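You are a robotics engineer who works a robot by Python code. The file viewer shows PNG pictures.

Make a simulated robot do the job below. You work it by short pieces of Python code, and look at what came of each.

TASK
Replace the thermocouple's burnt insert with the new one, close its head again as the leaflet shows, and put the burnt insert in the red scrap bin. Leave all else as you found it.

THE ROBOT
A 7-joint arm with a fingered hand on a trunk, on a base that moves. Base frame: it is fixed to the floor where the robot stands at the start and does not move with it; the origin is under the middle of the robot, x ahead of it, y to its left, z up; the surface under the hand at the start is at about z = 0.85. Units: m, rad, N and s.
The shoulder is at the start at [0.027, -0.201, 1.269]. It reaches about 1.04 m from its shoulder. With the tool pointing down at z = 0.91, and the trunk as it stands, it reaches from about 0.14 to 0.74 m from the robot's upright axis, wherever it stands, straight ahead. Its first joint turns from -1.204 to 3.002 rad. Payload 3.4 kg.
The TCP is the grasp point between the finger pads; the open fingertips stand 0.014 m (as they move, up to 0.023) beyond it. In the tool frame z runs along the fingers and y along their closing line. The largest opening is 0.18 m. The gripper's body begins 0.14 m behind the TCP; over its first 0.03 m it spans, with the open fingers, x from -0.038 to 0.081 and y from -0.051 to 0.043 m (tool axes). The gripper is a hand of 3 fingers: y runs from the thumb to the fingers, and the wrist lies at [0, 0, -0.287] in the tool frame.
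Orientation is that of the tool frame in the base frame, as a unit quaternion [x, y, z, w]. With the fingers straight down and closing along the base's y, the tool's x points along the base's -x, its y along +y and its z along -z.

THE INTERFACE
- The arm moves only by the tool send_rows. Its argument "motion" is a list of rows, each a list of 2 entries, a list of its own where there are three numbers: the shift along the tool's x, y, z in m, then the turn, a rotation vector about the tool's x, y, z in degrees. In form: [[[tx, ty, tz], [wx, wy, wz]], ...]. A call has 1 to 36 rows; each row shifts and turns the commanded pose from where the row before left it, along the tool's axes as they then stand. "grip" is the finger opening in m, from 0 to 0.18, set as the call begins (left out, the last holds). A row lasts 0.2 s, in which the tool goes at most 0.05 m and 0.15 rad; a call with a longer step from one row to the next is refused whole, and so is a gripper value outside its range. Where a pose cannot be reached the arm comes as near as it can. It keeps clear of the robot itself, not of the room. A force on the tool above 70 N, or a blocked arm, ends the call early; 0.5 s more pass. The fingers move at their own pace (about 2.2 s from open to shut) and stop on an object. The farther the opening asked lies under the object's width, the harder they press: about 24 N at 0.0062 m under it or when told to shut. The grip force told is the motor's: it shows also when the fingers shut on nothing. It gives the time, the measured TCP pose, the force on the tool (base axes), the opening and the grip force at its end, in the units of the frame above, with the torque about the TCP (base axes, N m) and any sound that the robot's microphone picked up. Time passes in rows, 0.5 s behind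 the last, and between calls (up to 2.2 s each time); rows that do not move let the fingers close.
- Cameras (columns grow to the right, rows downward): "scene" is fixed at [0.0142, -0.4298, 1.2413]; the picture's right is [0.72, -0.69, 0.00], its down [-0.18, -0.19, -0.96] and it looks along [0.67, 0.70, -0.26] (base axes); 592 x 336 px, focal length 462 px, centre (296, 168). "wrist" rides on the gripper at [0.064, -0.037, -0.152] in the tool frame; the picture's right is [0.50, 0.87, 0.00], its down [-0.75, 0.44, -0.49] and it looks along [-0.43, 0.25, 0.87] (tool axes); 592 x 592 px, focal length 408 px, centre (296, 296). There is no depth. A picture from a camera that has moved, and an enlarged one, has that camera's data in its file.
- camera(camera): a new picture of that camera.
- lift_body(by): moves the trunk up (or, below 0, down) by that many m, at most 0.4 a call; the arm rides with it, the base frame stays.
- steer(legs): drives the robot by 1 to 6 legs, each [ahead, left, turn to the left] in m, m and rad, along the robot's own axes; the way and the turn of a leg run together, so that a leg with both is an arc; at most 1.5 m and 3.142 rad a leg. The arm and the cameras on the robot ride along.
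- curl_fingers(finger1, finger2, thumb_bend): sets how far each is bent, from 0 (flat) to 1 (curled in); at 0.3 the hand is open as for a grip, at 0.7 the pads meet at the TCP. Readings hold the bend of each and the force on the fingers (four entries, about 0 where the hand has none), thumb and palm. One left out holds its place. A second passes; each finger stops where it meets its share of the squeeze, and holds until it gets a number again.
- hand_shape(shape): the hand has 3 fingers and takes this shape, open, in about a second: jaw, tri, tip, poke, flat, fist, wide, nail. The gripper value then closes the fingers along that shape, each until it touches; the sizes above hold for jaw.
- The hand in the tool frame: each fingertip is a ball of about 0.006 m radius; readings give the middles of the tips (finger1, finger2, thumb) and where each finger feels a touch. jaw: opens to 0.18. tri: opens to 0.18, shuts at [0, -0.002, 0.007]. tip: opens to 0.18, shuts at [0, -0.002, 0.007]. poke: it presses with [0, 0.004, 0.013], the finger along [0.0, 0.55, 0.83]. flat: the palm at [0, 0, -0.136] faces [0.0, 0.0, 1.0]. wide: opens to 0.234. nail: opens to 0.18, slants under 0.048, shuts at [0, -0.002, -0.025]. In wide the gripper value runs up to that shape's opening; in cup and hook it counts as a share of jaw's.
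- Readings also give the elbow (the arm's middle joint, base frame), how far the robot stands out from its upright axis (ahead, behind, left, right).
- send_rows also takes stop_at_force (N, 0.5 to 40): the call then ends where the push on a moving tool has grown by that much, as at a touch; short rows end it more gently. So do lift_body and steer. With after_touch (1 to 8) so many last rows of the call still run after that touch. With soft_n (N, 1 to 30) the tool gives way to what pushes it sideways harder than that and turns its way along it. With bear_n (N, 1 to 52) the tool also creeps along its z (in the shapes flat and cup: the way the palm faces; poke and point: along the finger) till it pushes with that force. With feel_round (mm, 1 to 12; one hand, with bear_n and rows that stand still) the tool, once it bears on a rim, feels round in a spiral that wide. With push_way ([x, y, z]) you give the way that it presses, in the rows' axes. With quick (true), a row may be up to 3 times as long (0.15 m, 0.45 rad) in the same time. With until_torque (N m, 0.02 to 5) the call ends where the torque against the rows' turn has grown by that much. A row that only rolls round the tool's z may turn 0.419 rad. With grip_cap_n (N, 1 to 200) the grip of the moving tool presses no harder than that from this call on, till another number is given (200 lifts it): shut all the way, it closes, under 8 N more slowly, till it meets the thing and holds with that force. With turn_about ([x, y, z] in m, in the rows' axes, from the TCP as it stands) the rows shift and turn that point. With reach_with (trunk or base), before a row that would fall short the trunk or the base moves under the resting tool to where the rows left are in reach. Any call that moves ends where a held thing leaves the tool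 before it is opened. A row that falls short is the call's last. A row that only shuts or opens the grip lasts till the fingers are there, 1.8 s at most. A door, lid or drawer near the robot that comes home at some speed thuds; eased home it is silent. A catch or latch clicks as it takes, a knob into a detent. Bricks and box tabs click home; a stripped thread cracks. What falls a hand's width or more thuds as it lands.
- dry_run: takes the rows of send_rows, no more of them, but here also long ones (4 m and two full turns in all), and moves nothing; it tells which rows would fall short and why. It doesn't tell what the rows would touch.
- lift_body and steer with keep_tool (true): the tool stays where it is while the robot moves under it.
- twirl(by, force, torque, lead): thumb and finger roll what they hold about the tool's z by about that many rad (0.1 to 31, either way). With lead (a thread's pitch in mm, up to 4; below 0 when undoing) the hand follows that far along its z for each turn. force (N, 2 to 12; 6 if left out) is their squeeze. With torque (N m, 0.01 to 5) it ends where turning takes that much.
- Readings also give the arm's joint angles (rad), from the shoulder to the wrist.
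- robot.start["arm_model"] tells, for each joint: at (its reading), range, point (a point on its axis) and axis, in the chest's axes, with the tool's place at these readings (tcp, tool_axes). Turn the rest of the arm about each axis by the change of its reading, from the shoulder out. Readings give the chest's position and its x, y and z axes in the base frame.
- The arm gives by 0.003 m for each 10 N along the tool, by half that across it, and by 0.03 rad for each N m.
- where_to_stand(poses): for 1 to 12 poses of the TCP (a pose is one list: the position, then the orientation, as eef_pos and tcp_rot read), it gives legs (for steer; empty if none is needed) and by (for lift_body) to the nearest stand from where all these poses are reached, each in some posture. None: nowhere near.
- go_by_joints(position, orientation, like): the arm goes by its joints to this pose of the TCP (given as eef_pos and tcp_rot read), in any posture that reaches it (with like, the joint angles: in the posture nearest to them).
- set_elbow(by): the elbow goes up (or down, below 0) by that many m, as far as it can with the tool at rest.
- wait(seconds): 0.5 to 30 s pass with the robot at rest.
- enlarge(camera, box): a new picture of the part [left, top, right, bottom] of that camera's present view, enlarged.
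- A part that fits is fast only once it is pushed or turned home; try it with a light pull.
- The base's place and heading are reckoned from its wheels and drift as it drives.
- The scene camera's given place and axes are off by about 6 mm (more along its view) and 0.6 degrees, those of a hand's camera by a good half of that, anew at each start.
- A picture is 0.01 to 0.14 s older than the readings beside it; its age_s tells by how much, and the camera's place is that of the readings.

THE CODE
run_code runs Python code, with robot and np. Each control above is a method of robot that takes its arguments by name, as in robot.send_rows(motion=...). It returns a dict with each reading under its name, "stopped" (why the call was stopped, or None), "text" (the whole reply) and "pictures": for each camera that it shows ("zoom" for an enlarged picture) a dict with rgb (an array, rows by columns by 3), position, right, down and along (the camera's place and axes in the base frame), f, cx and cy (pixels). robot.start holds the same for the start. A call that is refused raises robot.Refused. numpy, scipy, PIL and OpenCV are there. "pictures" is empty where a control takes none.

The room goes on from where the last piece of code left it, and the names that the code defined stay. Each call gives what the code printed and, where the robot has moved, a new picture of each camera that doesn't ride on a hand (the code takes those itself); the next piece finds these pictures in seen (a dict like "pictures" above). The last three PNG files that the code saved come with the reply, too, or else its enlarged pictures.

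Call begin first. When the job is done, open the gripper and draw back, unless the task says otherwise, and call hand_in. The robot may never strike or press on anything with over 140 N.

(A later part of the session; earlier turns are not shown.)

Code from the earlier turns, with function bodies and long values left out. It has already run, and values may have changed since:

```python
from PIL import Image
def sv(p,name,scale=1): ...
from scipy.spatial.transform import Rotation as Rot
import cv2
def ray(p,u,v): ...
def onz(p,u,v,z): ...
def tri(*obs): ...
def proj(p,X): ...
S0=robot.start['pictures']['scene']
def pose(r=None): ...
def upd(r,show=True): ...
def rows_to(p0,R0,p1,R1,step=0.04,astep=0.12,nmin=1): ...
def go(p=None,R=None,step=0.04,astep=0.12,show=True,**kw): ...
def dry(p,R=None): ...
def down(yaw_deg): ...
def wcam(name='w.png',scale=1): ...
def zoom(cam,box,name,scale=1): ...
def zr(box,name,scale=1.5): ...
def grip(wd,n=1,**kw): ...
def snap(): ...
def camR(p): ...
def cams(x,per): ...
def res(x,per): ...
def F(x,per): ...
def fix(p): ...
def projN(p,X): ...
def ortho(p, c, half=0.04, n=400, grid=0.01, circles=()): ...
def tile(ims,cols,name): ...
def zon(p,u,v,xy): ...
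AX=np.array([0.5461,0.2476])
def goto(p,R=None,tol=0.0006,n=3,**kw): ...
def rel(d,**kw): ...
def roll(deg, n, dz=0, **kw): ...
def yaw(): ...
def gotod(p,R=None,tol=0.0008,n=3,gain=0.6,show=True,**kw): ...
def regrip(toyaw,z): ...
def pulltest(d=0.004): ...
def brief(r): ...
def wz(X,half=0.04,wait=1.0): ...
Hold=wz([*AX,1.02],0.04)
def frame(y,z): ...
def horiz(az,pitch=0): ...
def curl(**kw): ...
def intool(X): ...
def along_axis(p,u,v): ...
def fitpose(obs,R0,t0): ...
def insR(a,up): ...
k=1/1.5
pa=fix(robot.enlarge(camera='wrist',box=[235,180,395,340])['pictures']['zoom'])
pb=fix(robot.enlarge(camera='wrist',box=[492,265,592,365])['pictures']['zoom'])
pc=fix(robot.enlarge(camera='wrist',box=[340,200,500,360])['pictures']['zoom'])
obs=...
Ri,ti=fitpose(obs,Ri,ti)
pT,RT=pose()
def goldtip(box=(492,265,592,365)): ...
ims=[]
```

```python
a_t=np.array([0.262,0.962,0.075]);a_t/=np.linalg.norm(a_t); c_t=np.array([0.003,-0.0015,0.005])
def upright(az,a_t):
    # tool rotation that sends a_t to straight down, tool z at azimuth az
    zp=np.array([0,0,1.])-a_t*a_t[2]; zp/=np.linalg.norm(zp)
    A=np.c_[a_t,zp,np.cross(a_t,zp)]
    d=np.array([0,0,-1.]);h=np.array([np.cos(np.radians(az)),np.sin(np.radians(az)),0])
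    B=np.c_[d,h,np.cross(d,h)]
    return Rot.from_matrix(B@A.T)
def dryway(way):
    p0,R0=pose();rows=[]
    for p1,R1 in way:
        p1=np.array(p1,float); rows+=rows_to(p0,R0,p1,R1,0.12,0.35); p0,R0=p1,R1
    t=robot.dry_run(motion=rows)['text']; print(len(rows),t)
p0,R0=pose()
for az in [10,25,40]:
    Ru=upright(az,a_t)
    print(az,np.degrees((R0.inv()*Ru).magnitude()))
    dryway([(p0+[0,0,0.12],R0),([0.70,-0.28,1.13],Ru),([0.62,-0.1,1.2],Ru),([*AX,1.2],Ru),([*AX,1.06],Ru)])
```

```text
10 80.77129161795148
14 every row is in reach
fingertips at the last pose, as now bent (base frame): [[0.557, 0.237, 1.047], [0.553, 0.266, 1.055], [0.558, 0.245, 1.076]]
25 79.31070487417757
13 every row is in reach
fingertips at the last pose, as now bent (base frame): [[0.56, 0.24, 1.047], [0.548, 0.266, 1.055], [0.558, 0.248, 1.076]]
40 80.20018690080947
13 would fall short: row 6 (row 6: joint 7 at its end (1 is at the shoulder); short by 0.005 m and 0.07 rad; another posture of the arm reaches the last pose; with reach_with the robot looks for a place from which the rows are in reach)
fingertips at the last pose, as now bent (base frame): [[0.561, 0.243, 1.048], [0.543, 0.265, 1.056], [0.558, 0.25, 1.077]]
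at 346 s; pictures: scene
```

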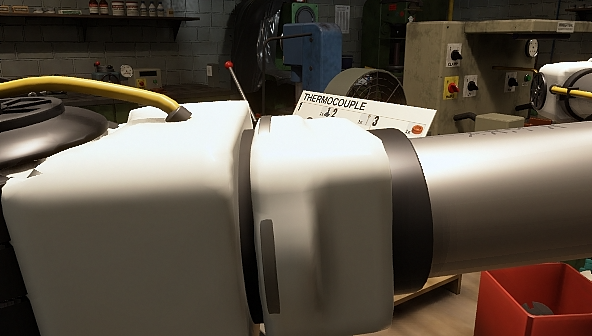

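```python
Ru=upright(15,a_t); p0,R0=pose(); p1=np.array([0.70,-0.28,1.12]); rv=(R0.inv()*Ru).as_rotvec()
ims=[]
for f in [0.25,0.5,0.75,1.0]:
    r=go(p0+f*(p1-p0),R0*Rot.from_rotvec(rv*f),step=0.01,astep=0.05)
    print(r['finger forces'],r['elbow'],r['joint angles'])
    ims.append(snap()['rgb'])
    if r['stopped'] or r['gripper_width']<0.024: break
tile(ims,2,'a.png')
```

```text
pos [0.7205, -0.2879, 0.9554] rot [0.747, -0.625, 0.121, -0.193] F [-1.3, -0.5, -0.7] T [0.0, 0.0, 0.0] w 0.028 gf 14.0 chest 1.1663  
[14.1, 10.5, 0.1, 0.0, 16.9, 0.1] [0.2792, -0.5108, 1.1836] [1.765, 1.012, -1.599, 1.819, 1.4, -1.206, -2.475]
pos [0.7131, -0.2842, 1.011] rot [0.693, -0.604, 0.198, -0.339] F [-0.3, 0.2, -1.4] T [0.05, 0.0, -0.01] w 0.028 gf 13.9 chest 1.1663  
[14.8, 10.0, 0.1, 0.0, 21.2, 0.0] [0.2134, -0.5521, 1.1686] [1.688, 1.222, -1.543, 2.075, 1.122, -0.932, -2.276]
pos [0.7055, -0.2821, 1.0646] rot [0.613, -0.573, 0.273, -0.47] F [0.5, 0.2, -1.2] T [-0.01, -0.02, 0.01] w 0.028 gf 14.0 chest 1.1653  
[15.0, 10.2, 0.0, 0.1, 21.4, 0.1] [0.1607, -0.5706, 1.1516] [1.515, 1.358, -1.494, 2.206, 0.592, -0.661, -1.881]
pos [0.7006, -0.2795, 1.123] rot [-0.518, 0.517, -0.34, 0.591] F [0.8, 0.4, -1.3] T [0.01, -0.02, 0.03] w 0.0285 gf 14.0 chest 1.1653  
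[15.9, 10.5, 0.0, 0.1, 22.6, 0.0] [0.1407, -0.5754, 1.1286] [1.21, 1.4, -1.314, 2.147, -0.257, -0.483, -1.182]
at 355 s; pictures: scene, a.png
```

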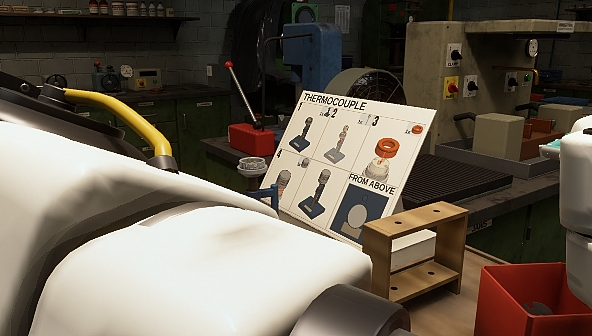

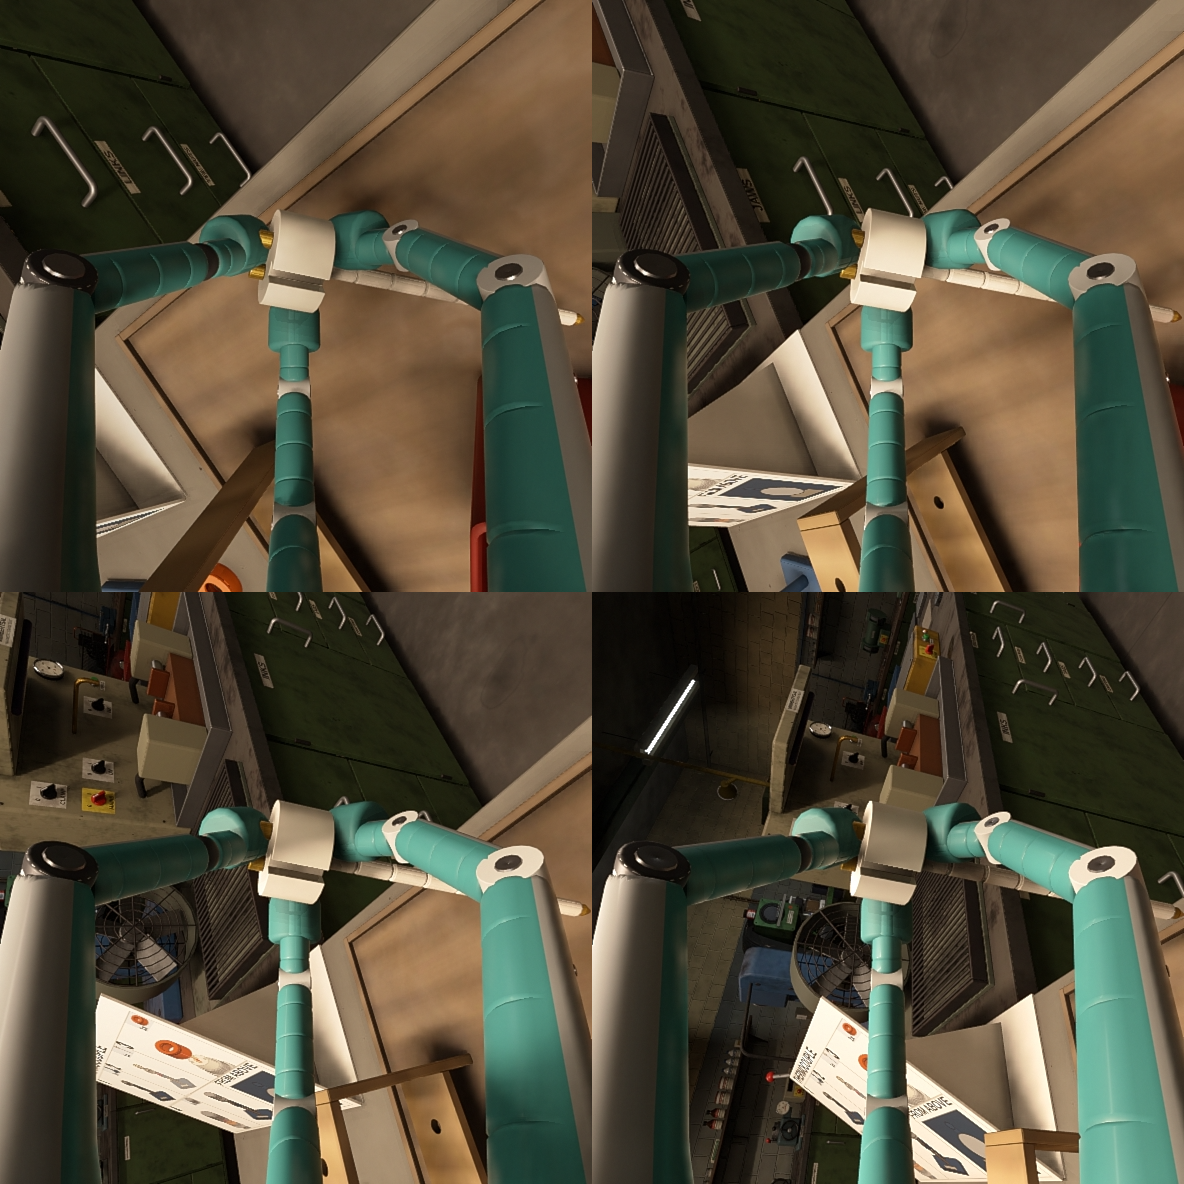

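```python
r=go([0.69,-0.26,1.20],Ru,step=0.015)
r=upd(robot.lift_body(by=0.2,keep_tool=True)); print(r['elbow'],r['joint angles'],r['finger forces'])
dryway([([0.60,-0.1,1.21],Ru),([0.55,0.1,1.21],Ru),([*AX,1.2],Ru),([*AX,1.06],Ru)])
wcam('w.png');
```

```text
pos [0.6906, -0.2611, 1.1994] rot [-0.516, 0.521, -0.338, 0.589] F [0.8, -0.2, -0.4] T [0.06, -0.02, 0.01] w 0.0278 gf 13.8 chest 1.1653  
pos [0.6915, -0.2613, 1.1978] rot [-0.516, 0.521, -0.338, 0.589] F [-0.3, -0.1, -0.9] T [0.05, -0.02, -0.01] w 0.0286 gf 13.9 chest 1.3638  
[0.1437, -0.5552, 1.282] [0.949, 1.264, -1.386, 1.946, -0.764, -0.504, -0.787] [15.6, 9.8, 0.1, 0.1, 22.9, 0.0]
8 every row is in reach
fingertips at the last pose, as now bent (base frame): [[0.553, 0.237, 1.047], [0.546, 0.265, 1.054], [0.553, 0.245, 1.076]]
at 361 s; pictures: scene, w.png
```

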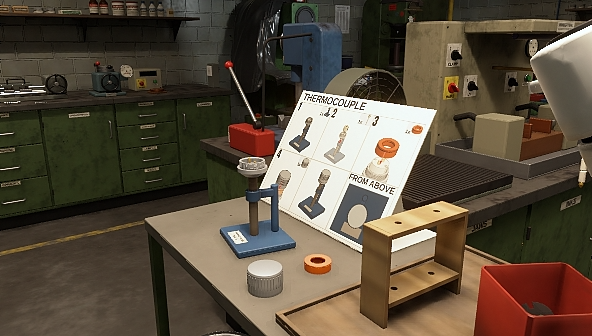

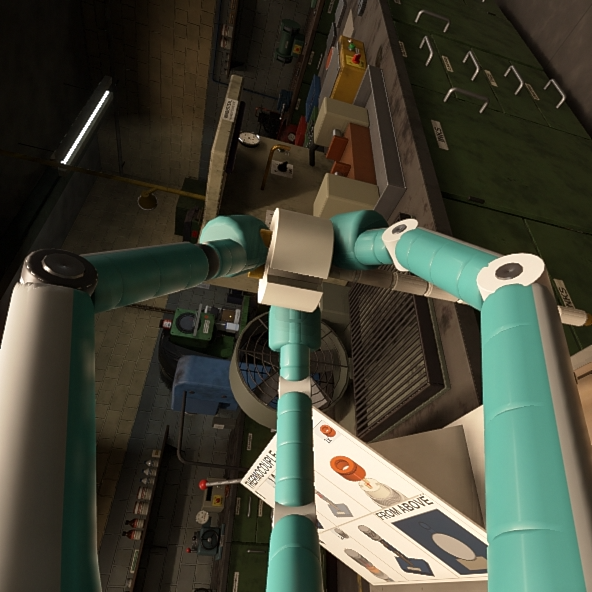

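```python
for p in [[0.60,-0.1,1.21],[0.555,0.08,1.205],[0.545,0.20,1.20]]:
    r=go(p,Ru,step=0.015); print(r['elbow'],r['joint angles'],r['finger forces'])
    if r['stopped'] or r['gripper_width']<0.024: break
upd(robot.wait(seconds=1),False)
wcam('w.png');
Sa=zoom('scene',[180,30,380,190],'z1.png',2);
```

```text
pos [0.5985, -0.0998, 1.2084] rot [-0.516, 0.521, -0.338, 0.589] F [0.9, 0.0, -1.4] T [0.01, -0.03, -0.03] w 0.0284 gf 13.8 chest 1.367  
[0.2088, -0.5096, 1.238] [0.955, 1.016, -1.539, 2.313, -0.569, -1.066, -1.192] [15.2, 9.8, 0.1, 0.0, 23.7, 0.0]
pos [0.5541, 0.0803, 1.2069] rot [-0.519, 0.519, -0.342, 0.587] F [-0.1, 0.2, -2.0] T [0.09, -0.03, 0.0] w 0.0284 gf 13.8 chest 1.3664  
[0.3108, -0.3404, 1.1564] [0.955, 0.45, -1.634, 2.227, -0.564, -1.517, -1.4] [15.3, 9.7, 0.0, 0.1, 23.7, 0.0]
pos [0.5456, 0.2017, 1.1991] rot [-0.518, 0.516, -0.34, 0.591] F [0.3, 0.3, -0.5] T [0.01, 0.0, 0.02] w 0.0286 gf 14.0 chest 1.364  
[0.3323, -0.2172, 1.1385] [0.953, 0.122, -1.658, 1.979, -0.562, -1.592, -1.407] [15.4, 9.6, 0.0, 0.0, 23.8, 0.0]
at 371 s; pictures: scene, w.png, z1.png
```

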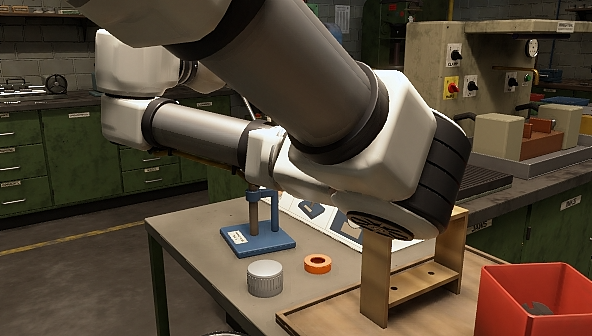

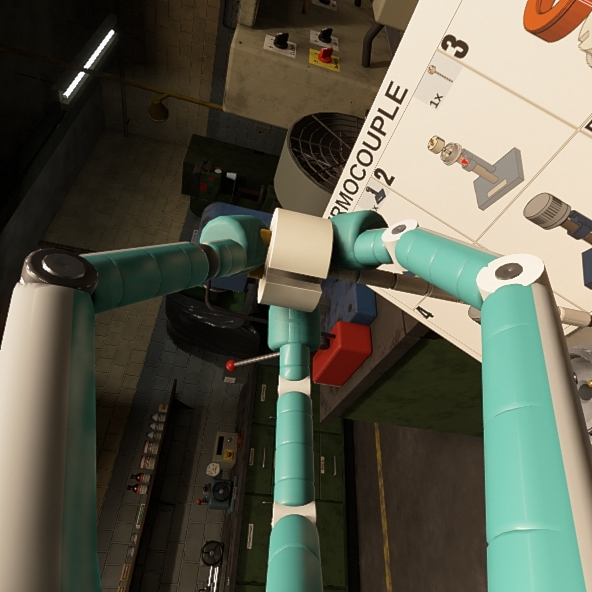

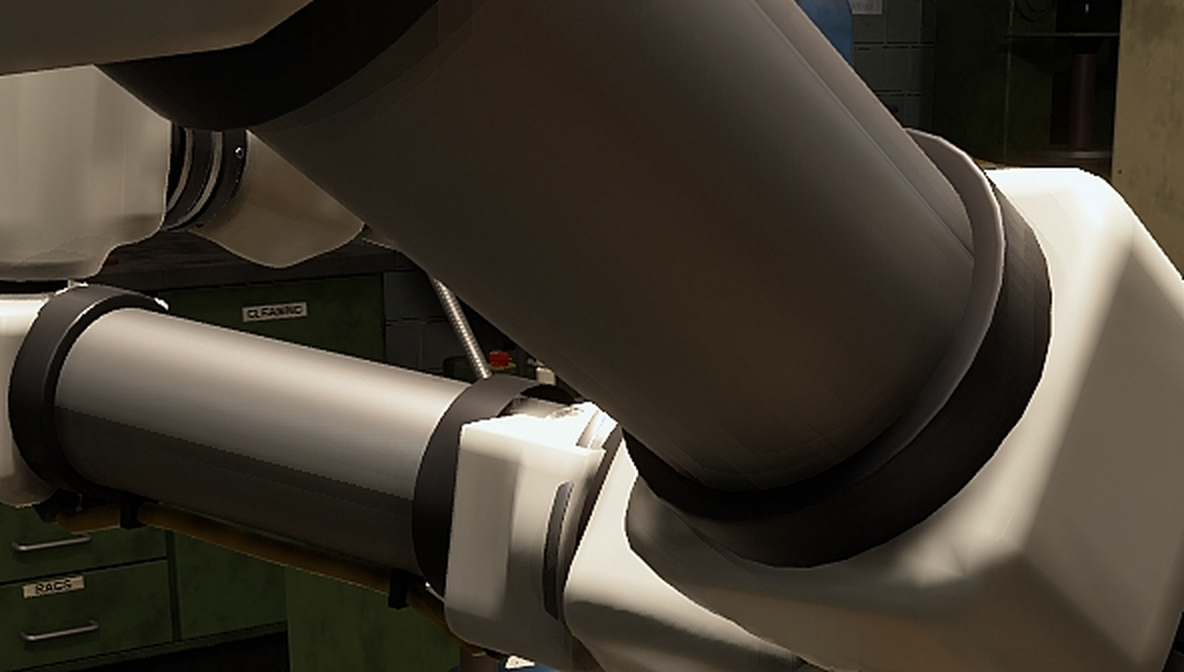

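```python
r=upd(robot.set_elbow(by=0.25)); print(r['elbow'],r['joint angles'],r['finger forces'])
upd(robot.wait(seconds=1),False)
Sa=zoom('scene',[180,30,380,190],'z1.png',2);
dryway([([*AX,1.2],Ru),([*AX,1.06],Ru)])
```

```text
pos [0.5458, 0.2014, 1.1987] rot [-0.518, 0.517, -0.337, 0.592] F [0.0, -0.4, -1.1] T [0.02, 0.03, -0.01] w 0.0286 gf 14.2 chest 1.3616  
[0.4035, -0.1659, 1.3828] [1.681, -0.026, -2.236, 2.089, -0.014, -1.789, -0.641] [15.4, 9.4, 0.1, 0.1, 23.6, 0.0]
3 every row is in reach
fingertips at the last pose, as now bent (base frame): [[0.553, 0.235, 1.047], [0.547, 0.262, 1.056], [0.553, 0.243, 1.076]]
at 374 s; pictures: scene, z1.png
```

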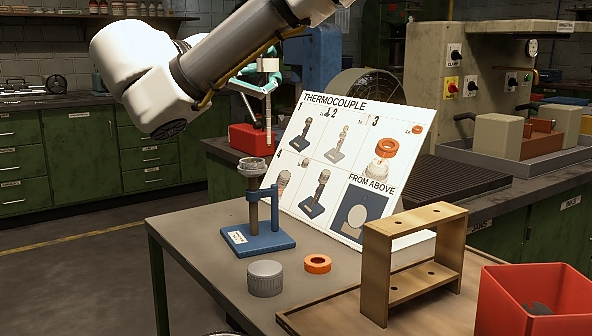

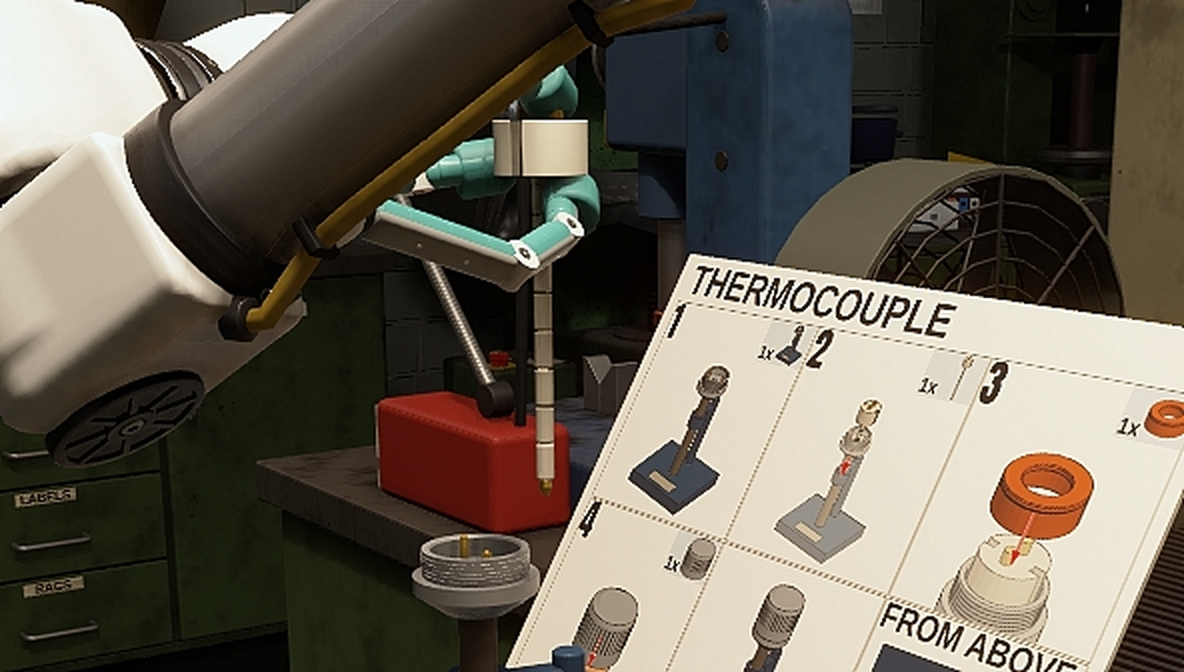

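```python
pa=fix(robot.enlarge(camera='wrist',box=[235,180,395,340])['pictures']['zoom'])
pb=fix(robot.enlarge(camera='wrist',box=[492,265,592,365])['pictures']['zoom'])
sa=robot.enlarge(camera='scene',box=[220,45,320,101])['pictures']['zoom']
sb=robot.enlarge(camera='scene',box=[210,122,310,178])['pictures']['zoom']
sv(pa,'z1.png',1.5); sv(pb,'z2.png',1)
Image.fromarray(np.vstack([sa['rgb'],sb['rgb']])).resize((1184,1344),Image.LANCZOS).save('z3.png')
```

```text
at 374 s; pictures: z1.png, z2.png, z3.png
```

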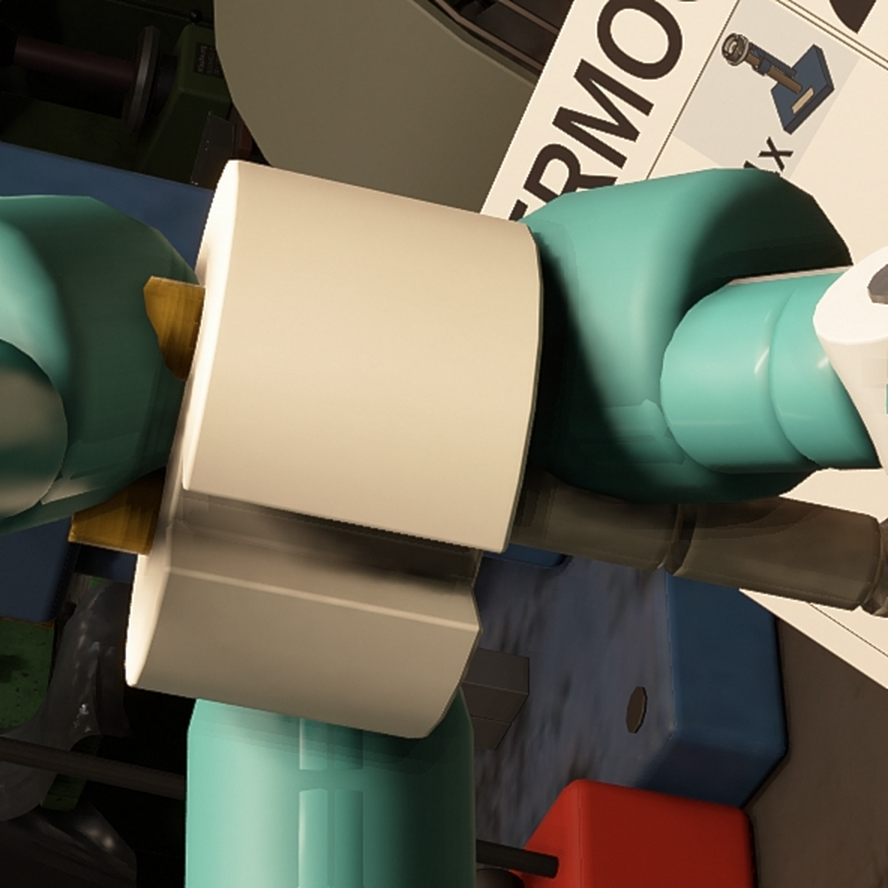

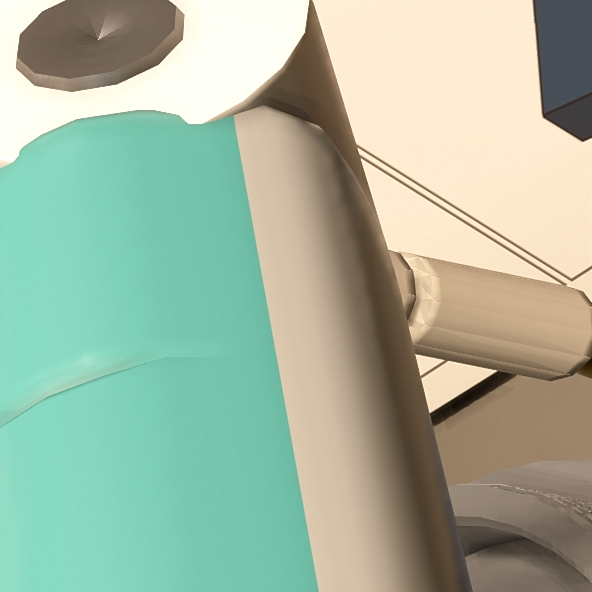

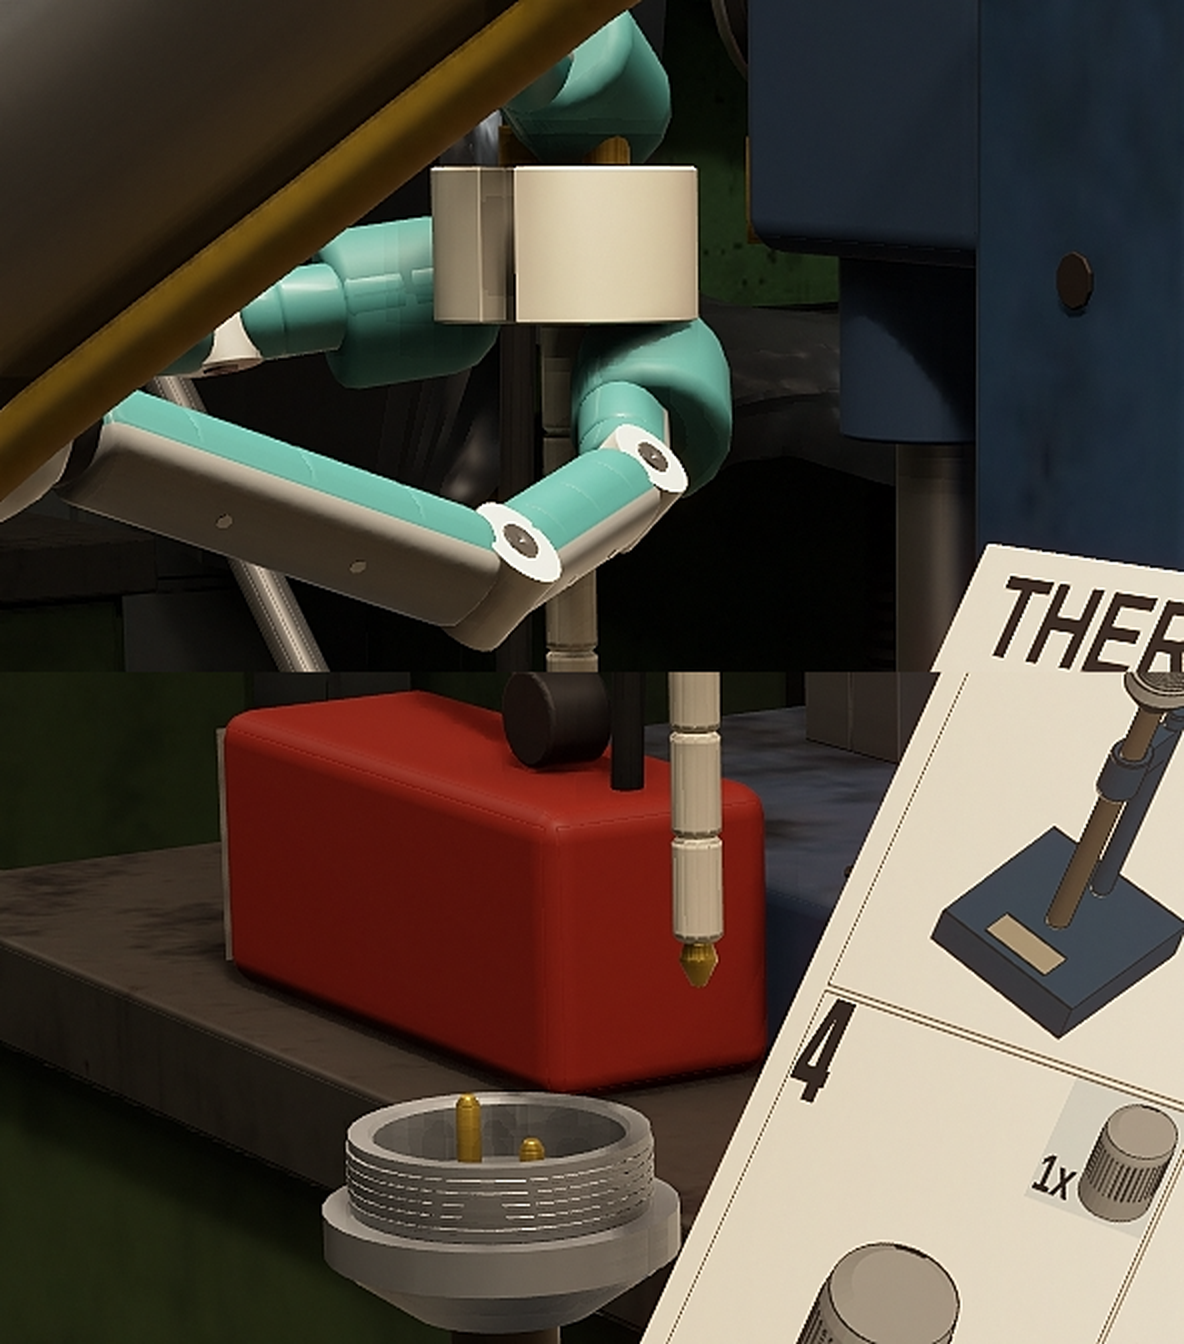

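```python
o,d=ray(sb,500/2,(1130-672)/2); want=np.array([*AX,1.0212])-o; want/=np.linalg.norm(want)
Rcorr=Rot.from_rotvec(np.cross(d,want)); print('scene corr mrad',Rcorr.as_rotvec()*1000, zon(sb,500/2,(1130-672)/2,AX))
def sfix(p):
    q=dict(p)
    for kk in('right','down','along'): q[kk]=Rcorr.apply(np.array(p[kk],float))
    return q
A,B=sfix(sa),sfix(sb)
obsS=[(A,[0,0,-0.011],(565/2,167/2)),(A,[0,0,0.011],(567/2,321/2)),(A,[0.0188,0.003,-0.011],(481/2,168/2)),(A,[0.0188,-0.003,-0.011],(515/2,168/2)),(A,[0.0188,0.003,0.011],(483/2,321/2)),(A,[0.0188,-0.003,0.011],(516/2,321/2)),
(A,[0,0,0.059],(571/2,654/2)),(B,[0,0,0.107],(695/2,(733-672)/2)),(B,[0,0,0.123],(697/2,(836-672)/2)),(B,[0,0,0.139],(698/2,(938-672)/2)),(B,[0,0,0.146],(699/2,(986-672)/2))]
obsW=[(pa,[0.0188,-0.003,-0.011],(186*k,488*k)),(pa,[0.0188,0.003,-0.011],(172*k,570*k)),(pa,[0.0188,-0.003,0.011],(503*k,551*k)),(pa,[0.0188,0.003,0.011],(478*k,630*k)),(pa,[0,0,0.027],(678*k,538*k)),(pb,[0,0,0.123],(410,303)),(pb,[0,0,0.139],(585,336))]
pT,RT=pose()
for ob in (obsW,obsW+obsS):
    Ri,ti=fitpose(ob,insR([0,0,-1],-RT.apply([0,0,1])),pT)
    print('world',ti,Ri.apply([0,0,1]),'tip',ti+Ri.apply([0,0,0.146]))
    print('tool',intool(ti),(RT.inv()*Ri).apply([0,0,1]),(RT.inv()*Ri).apply([1,0,0]))
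```

```text
scene corr mrad [-1.0487  1.0438  0.678 ] [0.5466 0.2472 1.0225]
resid mrad [ 0.3  0.8 -0.6  0.3  0.2 -0.3  2.2 -0.3 -2.1 -1.  -2.9 -0.5  2.7  1. ]
world [0.5492 0.1997 1.1975] [-0.0587 -0.068  -0.996 ] tip [0.5406 0.1898 1.0521]
tool [0.003  0.0002 0.0031] [ 0.3116  0.9502 -0.0031] [ 0.0962 -0.0348 -0.9948]
resid mrad [-3.  -0.5 -4.7  0.7  2.4 -0.4  3.6  0.9 -2.3 -1.6 -2.4 -0.3  1.4  1.  -0.5  2.3 -0.3  2.2  0.2  1.8  0.7  1.7  0.4  2.6  1.1  2.5  0.2  1.6  0.3  2.1  0.3
  2.5  0.5  3.   0.5  2.5]
world [0.5445 0.1956 1.1994] [-0.0318 -0.0438 -0.9985] tip [0.5398 0.1892 1.0536]
tool [ 0.0052 -0.002  -0.0027] [0.2961 0.9547 0.0293] [ 0.1115 -0.0041 -0.9938]
at 374 s; pictures: none, as the robot has not moved
```

```python
pT,RT=pose()
aw=np.array([-0.038,-0.049,-0.998]);aw/=np.linalg.norm(aw)
a_t=RT.inv().apply(aw); tip_t=intool([0.5415,0.191,1.0528]); print(a_t,tip_t)
Ru=upright(15,a_t)
def tcp_for_tip(X): return np.array(X)-Ru.apply(tip_t)
r=go(tcp_for_tip([*AX,1.05]),Ru,step=0.01,astep=0.02)
r=gotod(tcp_for_tip([*AX,1.028]),Ru,step=0.005,stop_at_force=2.5); print(r['elbow'])
def views():
    global pa,pb,sa,sb
    upd(robot.wait(seconds=1),False)
    pa=fix(robot.enlarge(camera='wrist',box=[235,180,395,340])['pictures']['zoom'])
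    pb=fix(robot.enlarge(camera='wrist',box=[472,260,592,380])['pictures']['zoom'])
    u,v=proj(S0,pose()[0])
    sa=sfix(robot.enlarge(camera='scene',box=[205,int(v-20),305,int(v+36)])['pictures']['zoom'])
    sb=sfix(robot.enlarge(camera='scene',box=[205,122,305,178])['pictures']['zoom'])
    sv(pa,'z1.png',1.5); sv(pb,'z2.png',1.5)
    Image.fromarray(np.vstack([sa['rgb'],sb['rgb']])).resize((1184,1344),Image.LANCZOS).save('z3.png')
views()
```

```text
[0.2994 0.9539 0.0219] [0.0474 0.1384 0.0038]
pos [0.5444, 0.2491, 1.1969] rot [-0.494, 0.516, -0.337, 0.613] F [-0.3, 0.5, -0.9] T [0.02, 0.04, -0.01] w 0.0286 gf 13.7 chest 1.3718  
pos [0.5432, 0.2505, 1.1738] rot [-0.494, 0.517, -0.338, 0.612] F [-0.6, 0.2, 0.0] T [-0.01, -0.01, 0.0] w 0.0286 gf 14.1 chest 1.3751  
[0.3963, -0.1214, 1.3259]
at 380 s; pictures: scene, z1.png, z2.png, z3.png
```

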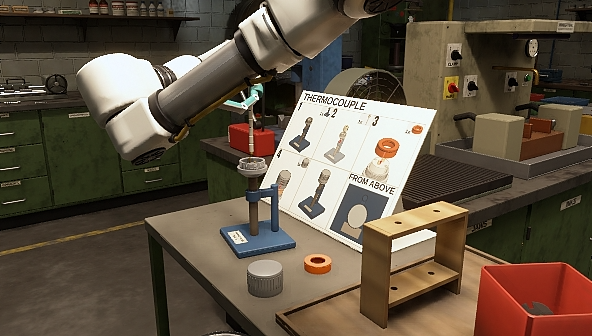

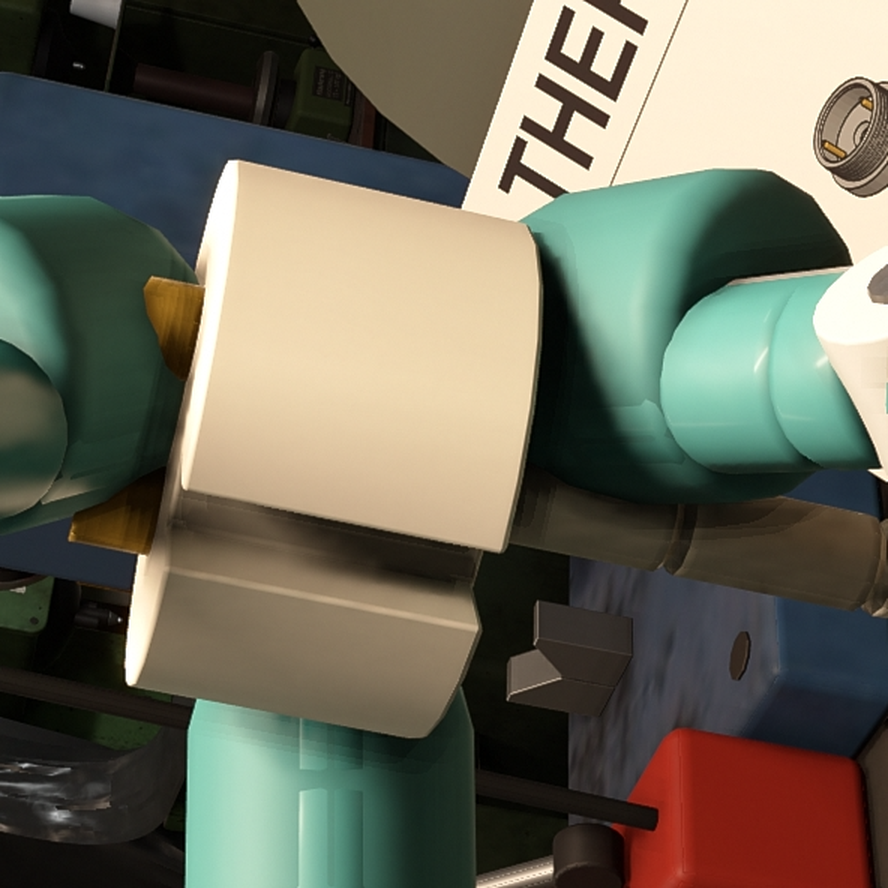

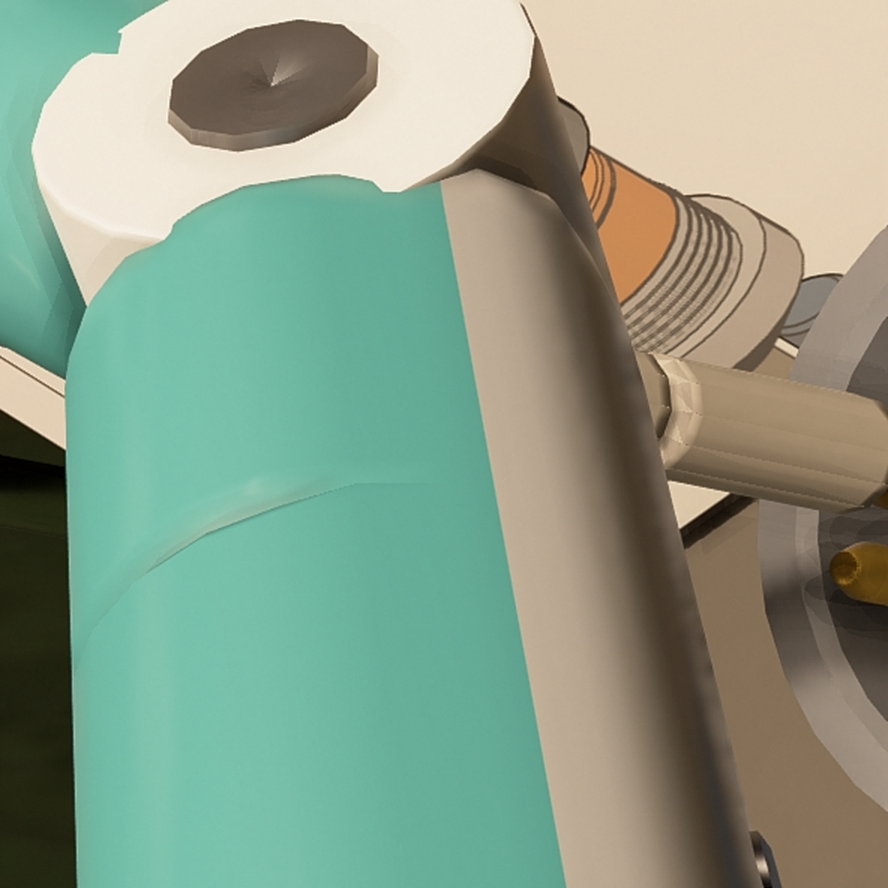

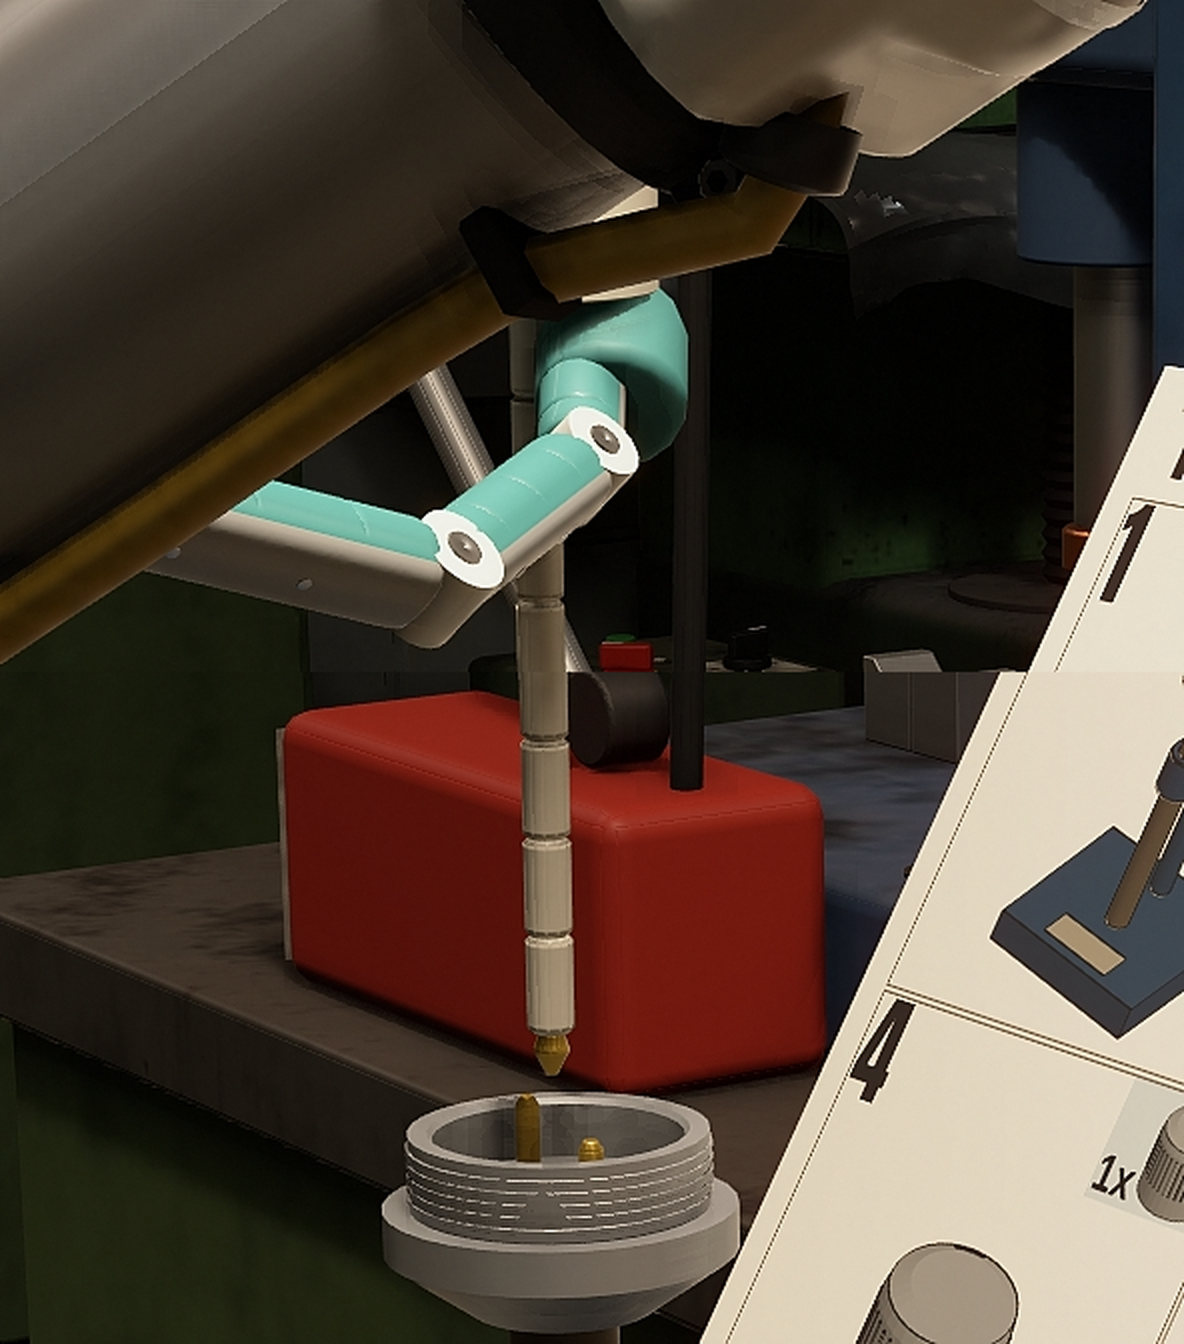

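```python
# pins from the earlier top view
pins=[onz(Hold,365/1.5,292/1.5,1.0235),onz(Hold,540/1.5,594/1.5,1.0235)]
print(pins,(pins[0]+pins[1])/2,np.degrees(np.arctan2(*(pins[1]-pins[0])[1::-1])),np.linalg.norm(pins[1]-pins[0]))
print('pin z by scene',zon(sb,527/2,(1095-672)/2,pins[1][:2]),zon(sb,591/2,(1140-672)/2,pins[0][:2]))
pin=np.array([*(AX+0.0155*np.array([np.cos(np.radians(69.7)),np.sin(np.radians(69.7))])),1.0235])
print('pin pred',proj(pb,pin)*1.5,'seen (846,570)',onz(pb,846/1.5,570/1.5,1.0235)-pin)
im=pb['rgb'].copy()
for rr in (0.0245,0.0205):
  for t in np.linspace(0,2*np.pi,80):
    u,v=proj(pb,[AX[0]+rr*np.cos(t),AX[1]+rr*np.sin(t),1.0212]); cv2.circle(im,(int(u),int(v)),2,(0,255,0),-1)
for z in np.arange(1.02,1.07,0.002):
    u,v=proj(pb,[*AX,z]); cv2.circle(im,(int(u),int(v)),2,(255,0,255),-1)
Image.fromarray(im).resize((888,888)).save('a.png')
j=zon(sb,549/2,(935-672)/2,AX); print('joint z (scene)',j,'tip',zon(sb,552/2,(1076-672)/2,AX),'upper',zon(sa,540/2,600/2,AX))
print('joint by wrist',onz(pb,668/1.5,411/1.5,j[2]),tri((pb,668/1.5,411/1.5),(sb,549/2,(935-672)/2)))
print('head by wrist',pose()[0]+pose()[1].apply([0.003,0.0002,0.003]))
```

```text
[array([0.5397, 0.2324, 1.0235]), array([0.5503, 0.262 , 1.0235])] [0.545  0.2472 1.0235] 70.31597245959944 0.03146369558459575
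pin z by scene [0.5507 0.2617 1.0237] [0.5402 0.232  1.0235]
pin pred [822.7878 562.5477] seen (846,570) [-0.0016 -0.0011  0.    ]
joint z (scene) [0.5455 0.2481 1.0535] tip [0.5454 0.2482 1.0302] upper [0.5456 0.248  1.1173]
joint by wrist [0.5419 0.244  1.0535] (array([0.541 , 0.2428, 1.0549]), array([0.0003, 0.0003]))
head by wrist [0.547  0.2485 1.1728]
at 380 s; pictures: a.png
```

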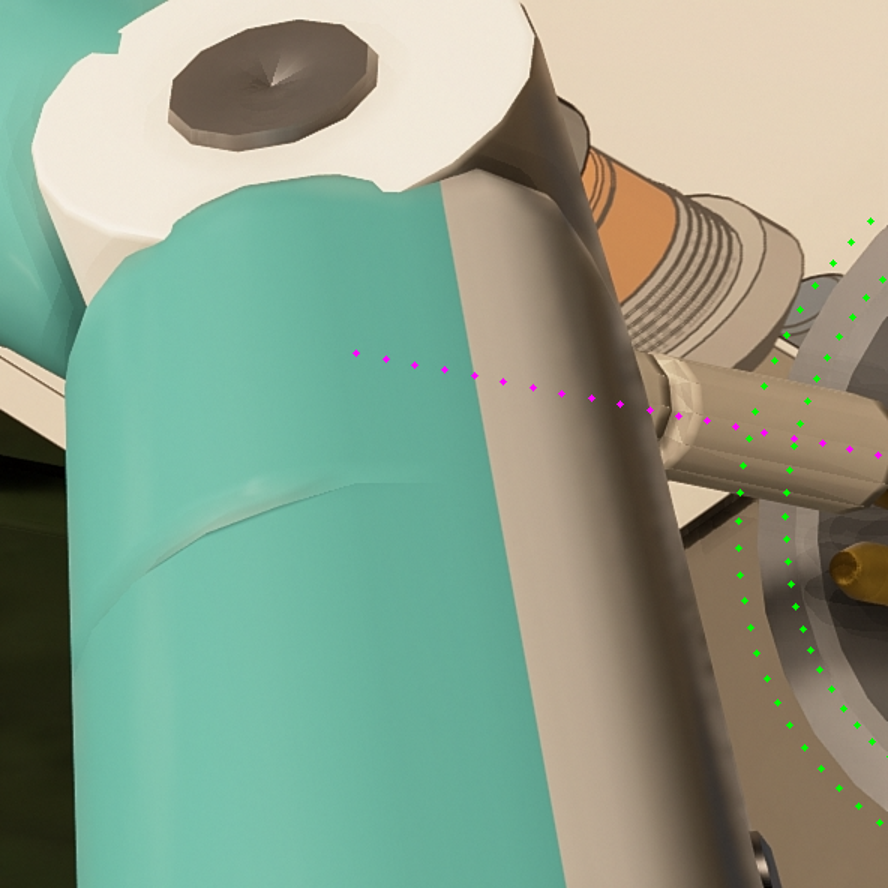

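```python
pT,RT=pose()
head=np.array([0.5465,0.2485,1.175]); tipw=np.array([0.5428,0.2448,1.0302])
aw=(tipw-head)/np.linalg.norm(tipw-head)
a_t=RT.inv().apply(aw); tip_t=intool(tipw); print(a_t,tip_t)
Ru=upright(15,a_t)
r=gotod(tcp_for_tip([*AX,1.028]),Ru,step=0.005,astep=0.015)
def downstep(d,step=0.002,f=2.0,**kw):
    p0,R0=pose(); n=max(1,int(round(d/step)))
    r=upd(robot.send_rows(motion=[[R0.inv().apply([0,0,-d/n]).tolist(),[0,0,0]]]*n,stop_at_force=f,**kw)); 
    print('   tip est',pose()[0]+pose()[1].apply(tip_t),r['finger forces']); return r
r=downstep(0.012)
views()
```

```text
[ 0.3173  0.9483 -0.008 ] [0.0482 0.1356 0.0013]
pos [0.5428, 0.2506, 1.1725] rot [-0.483, 0.514, -0.337, 0.623] F [0.1, 0.3, -0.4] T [-0.04, 0.0, 0.01] w 0.0286 gf 13.9 chest 1.3727  
pos [0.5419, 0.2519, 1.1595] rot [-0.483, 0.514, -0.337, 0.623] F [-0.1, 0.0, -2.0] T [-0.02, -0.01, 0.0] w 0.0286 gf 13.9 chest 1.3708  
   tip est [0.5445 0.2495 1.0156] [15.5, 9.0, 0.0, 0.0, 23.8, 0.1]
at 387 s; pictures: scene, z1.png, z2.png, z3.png
```

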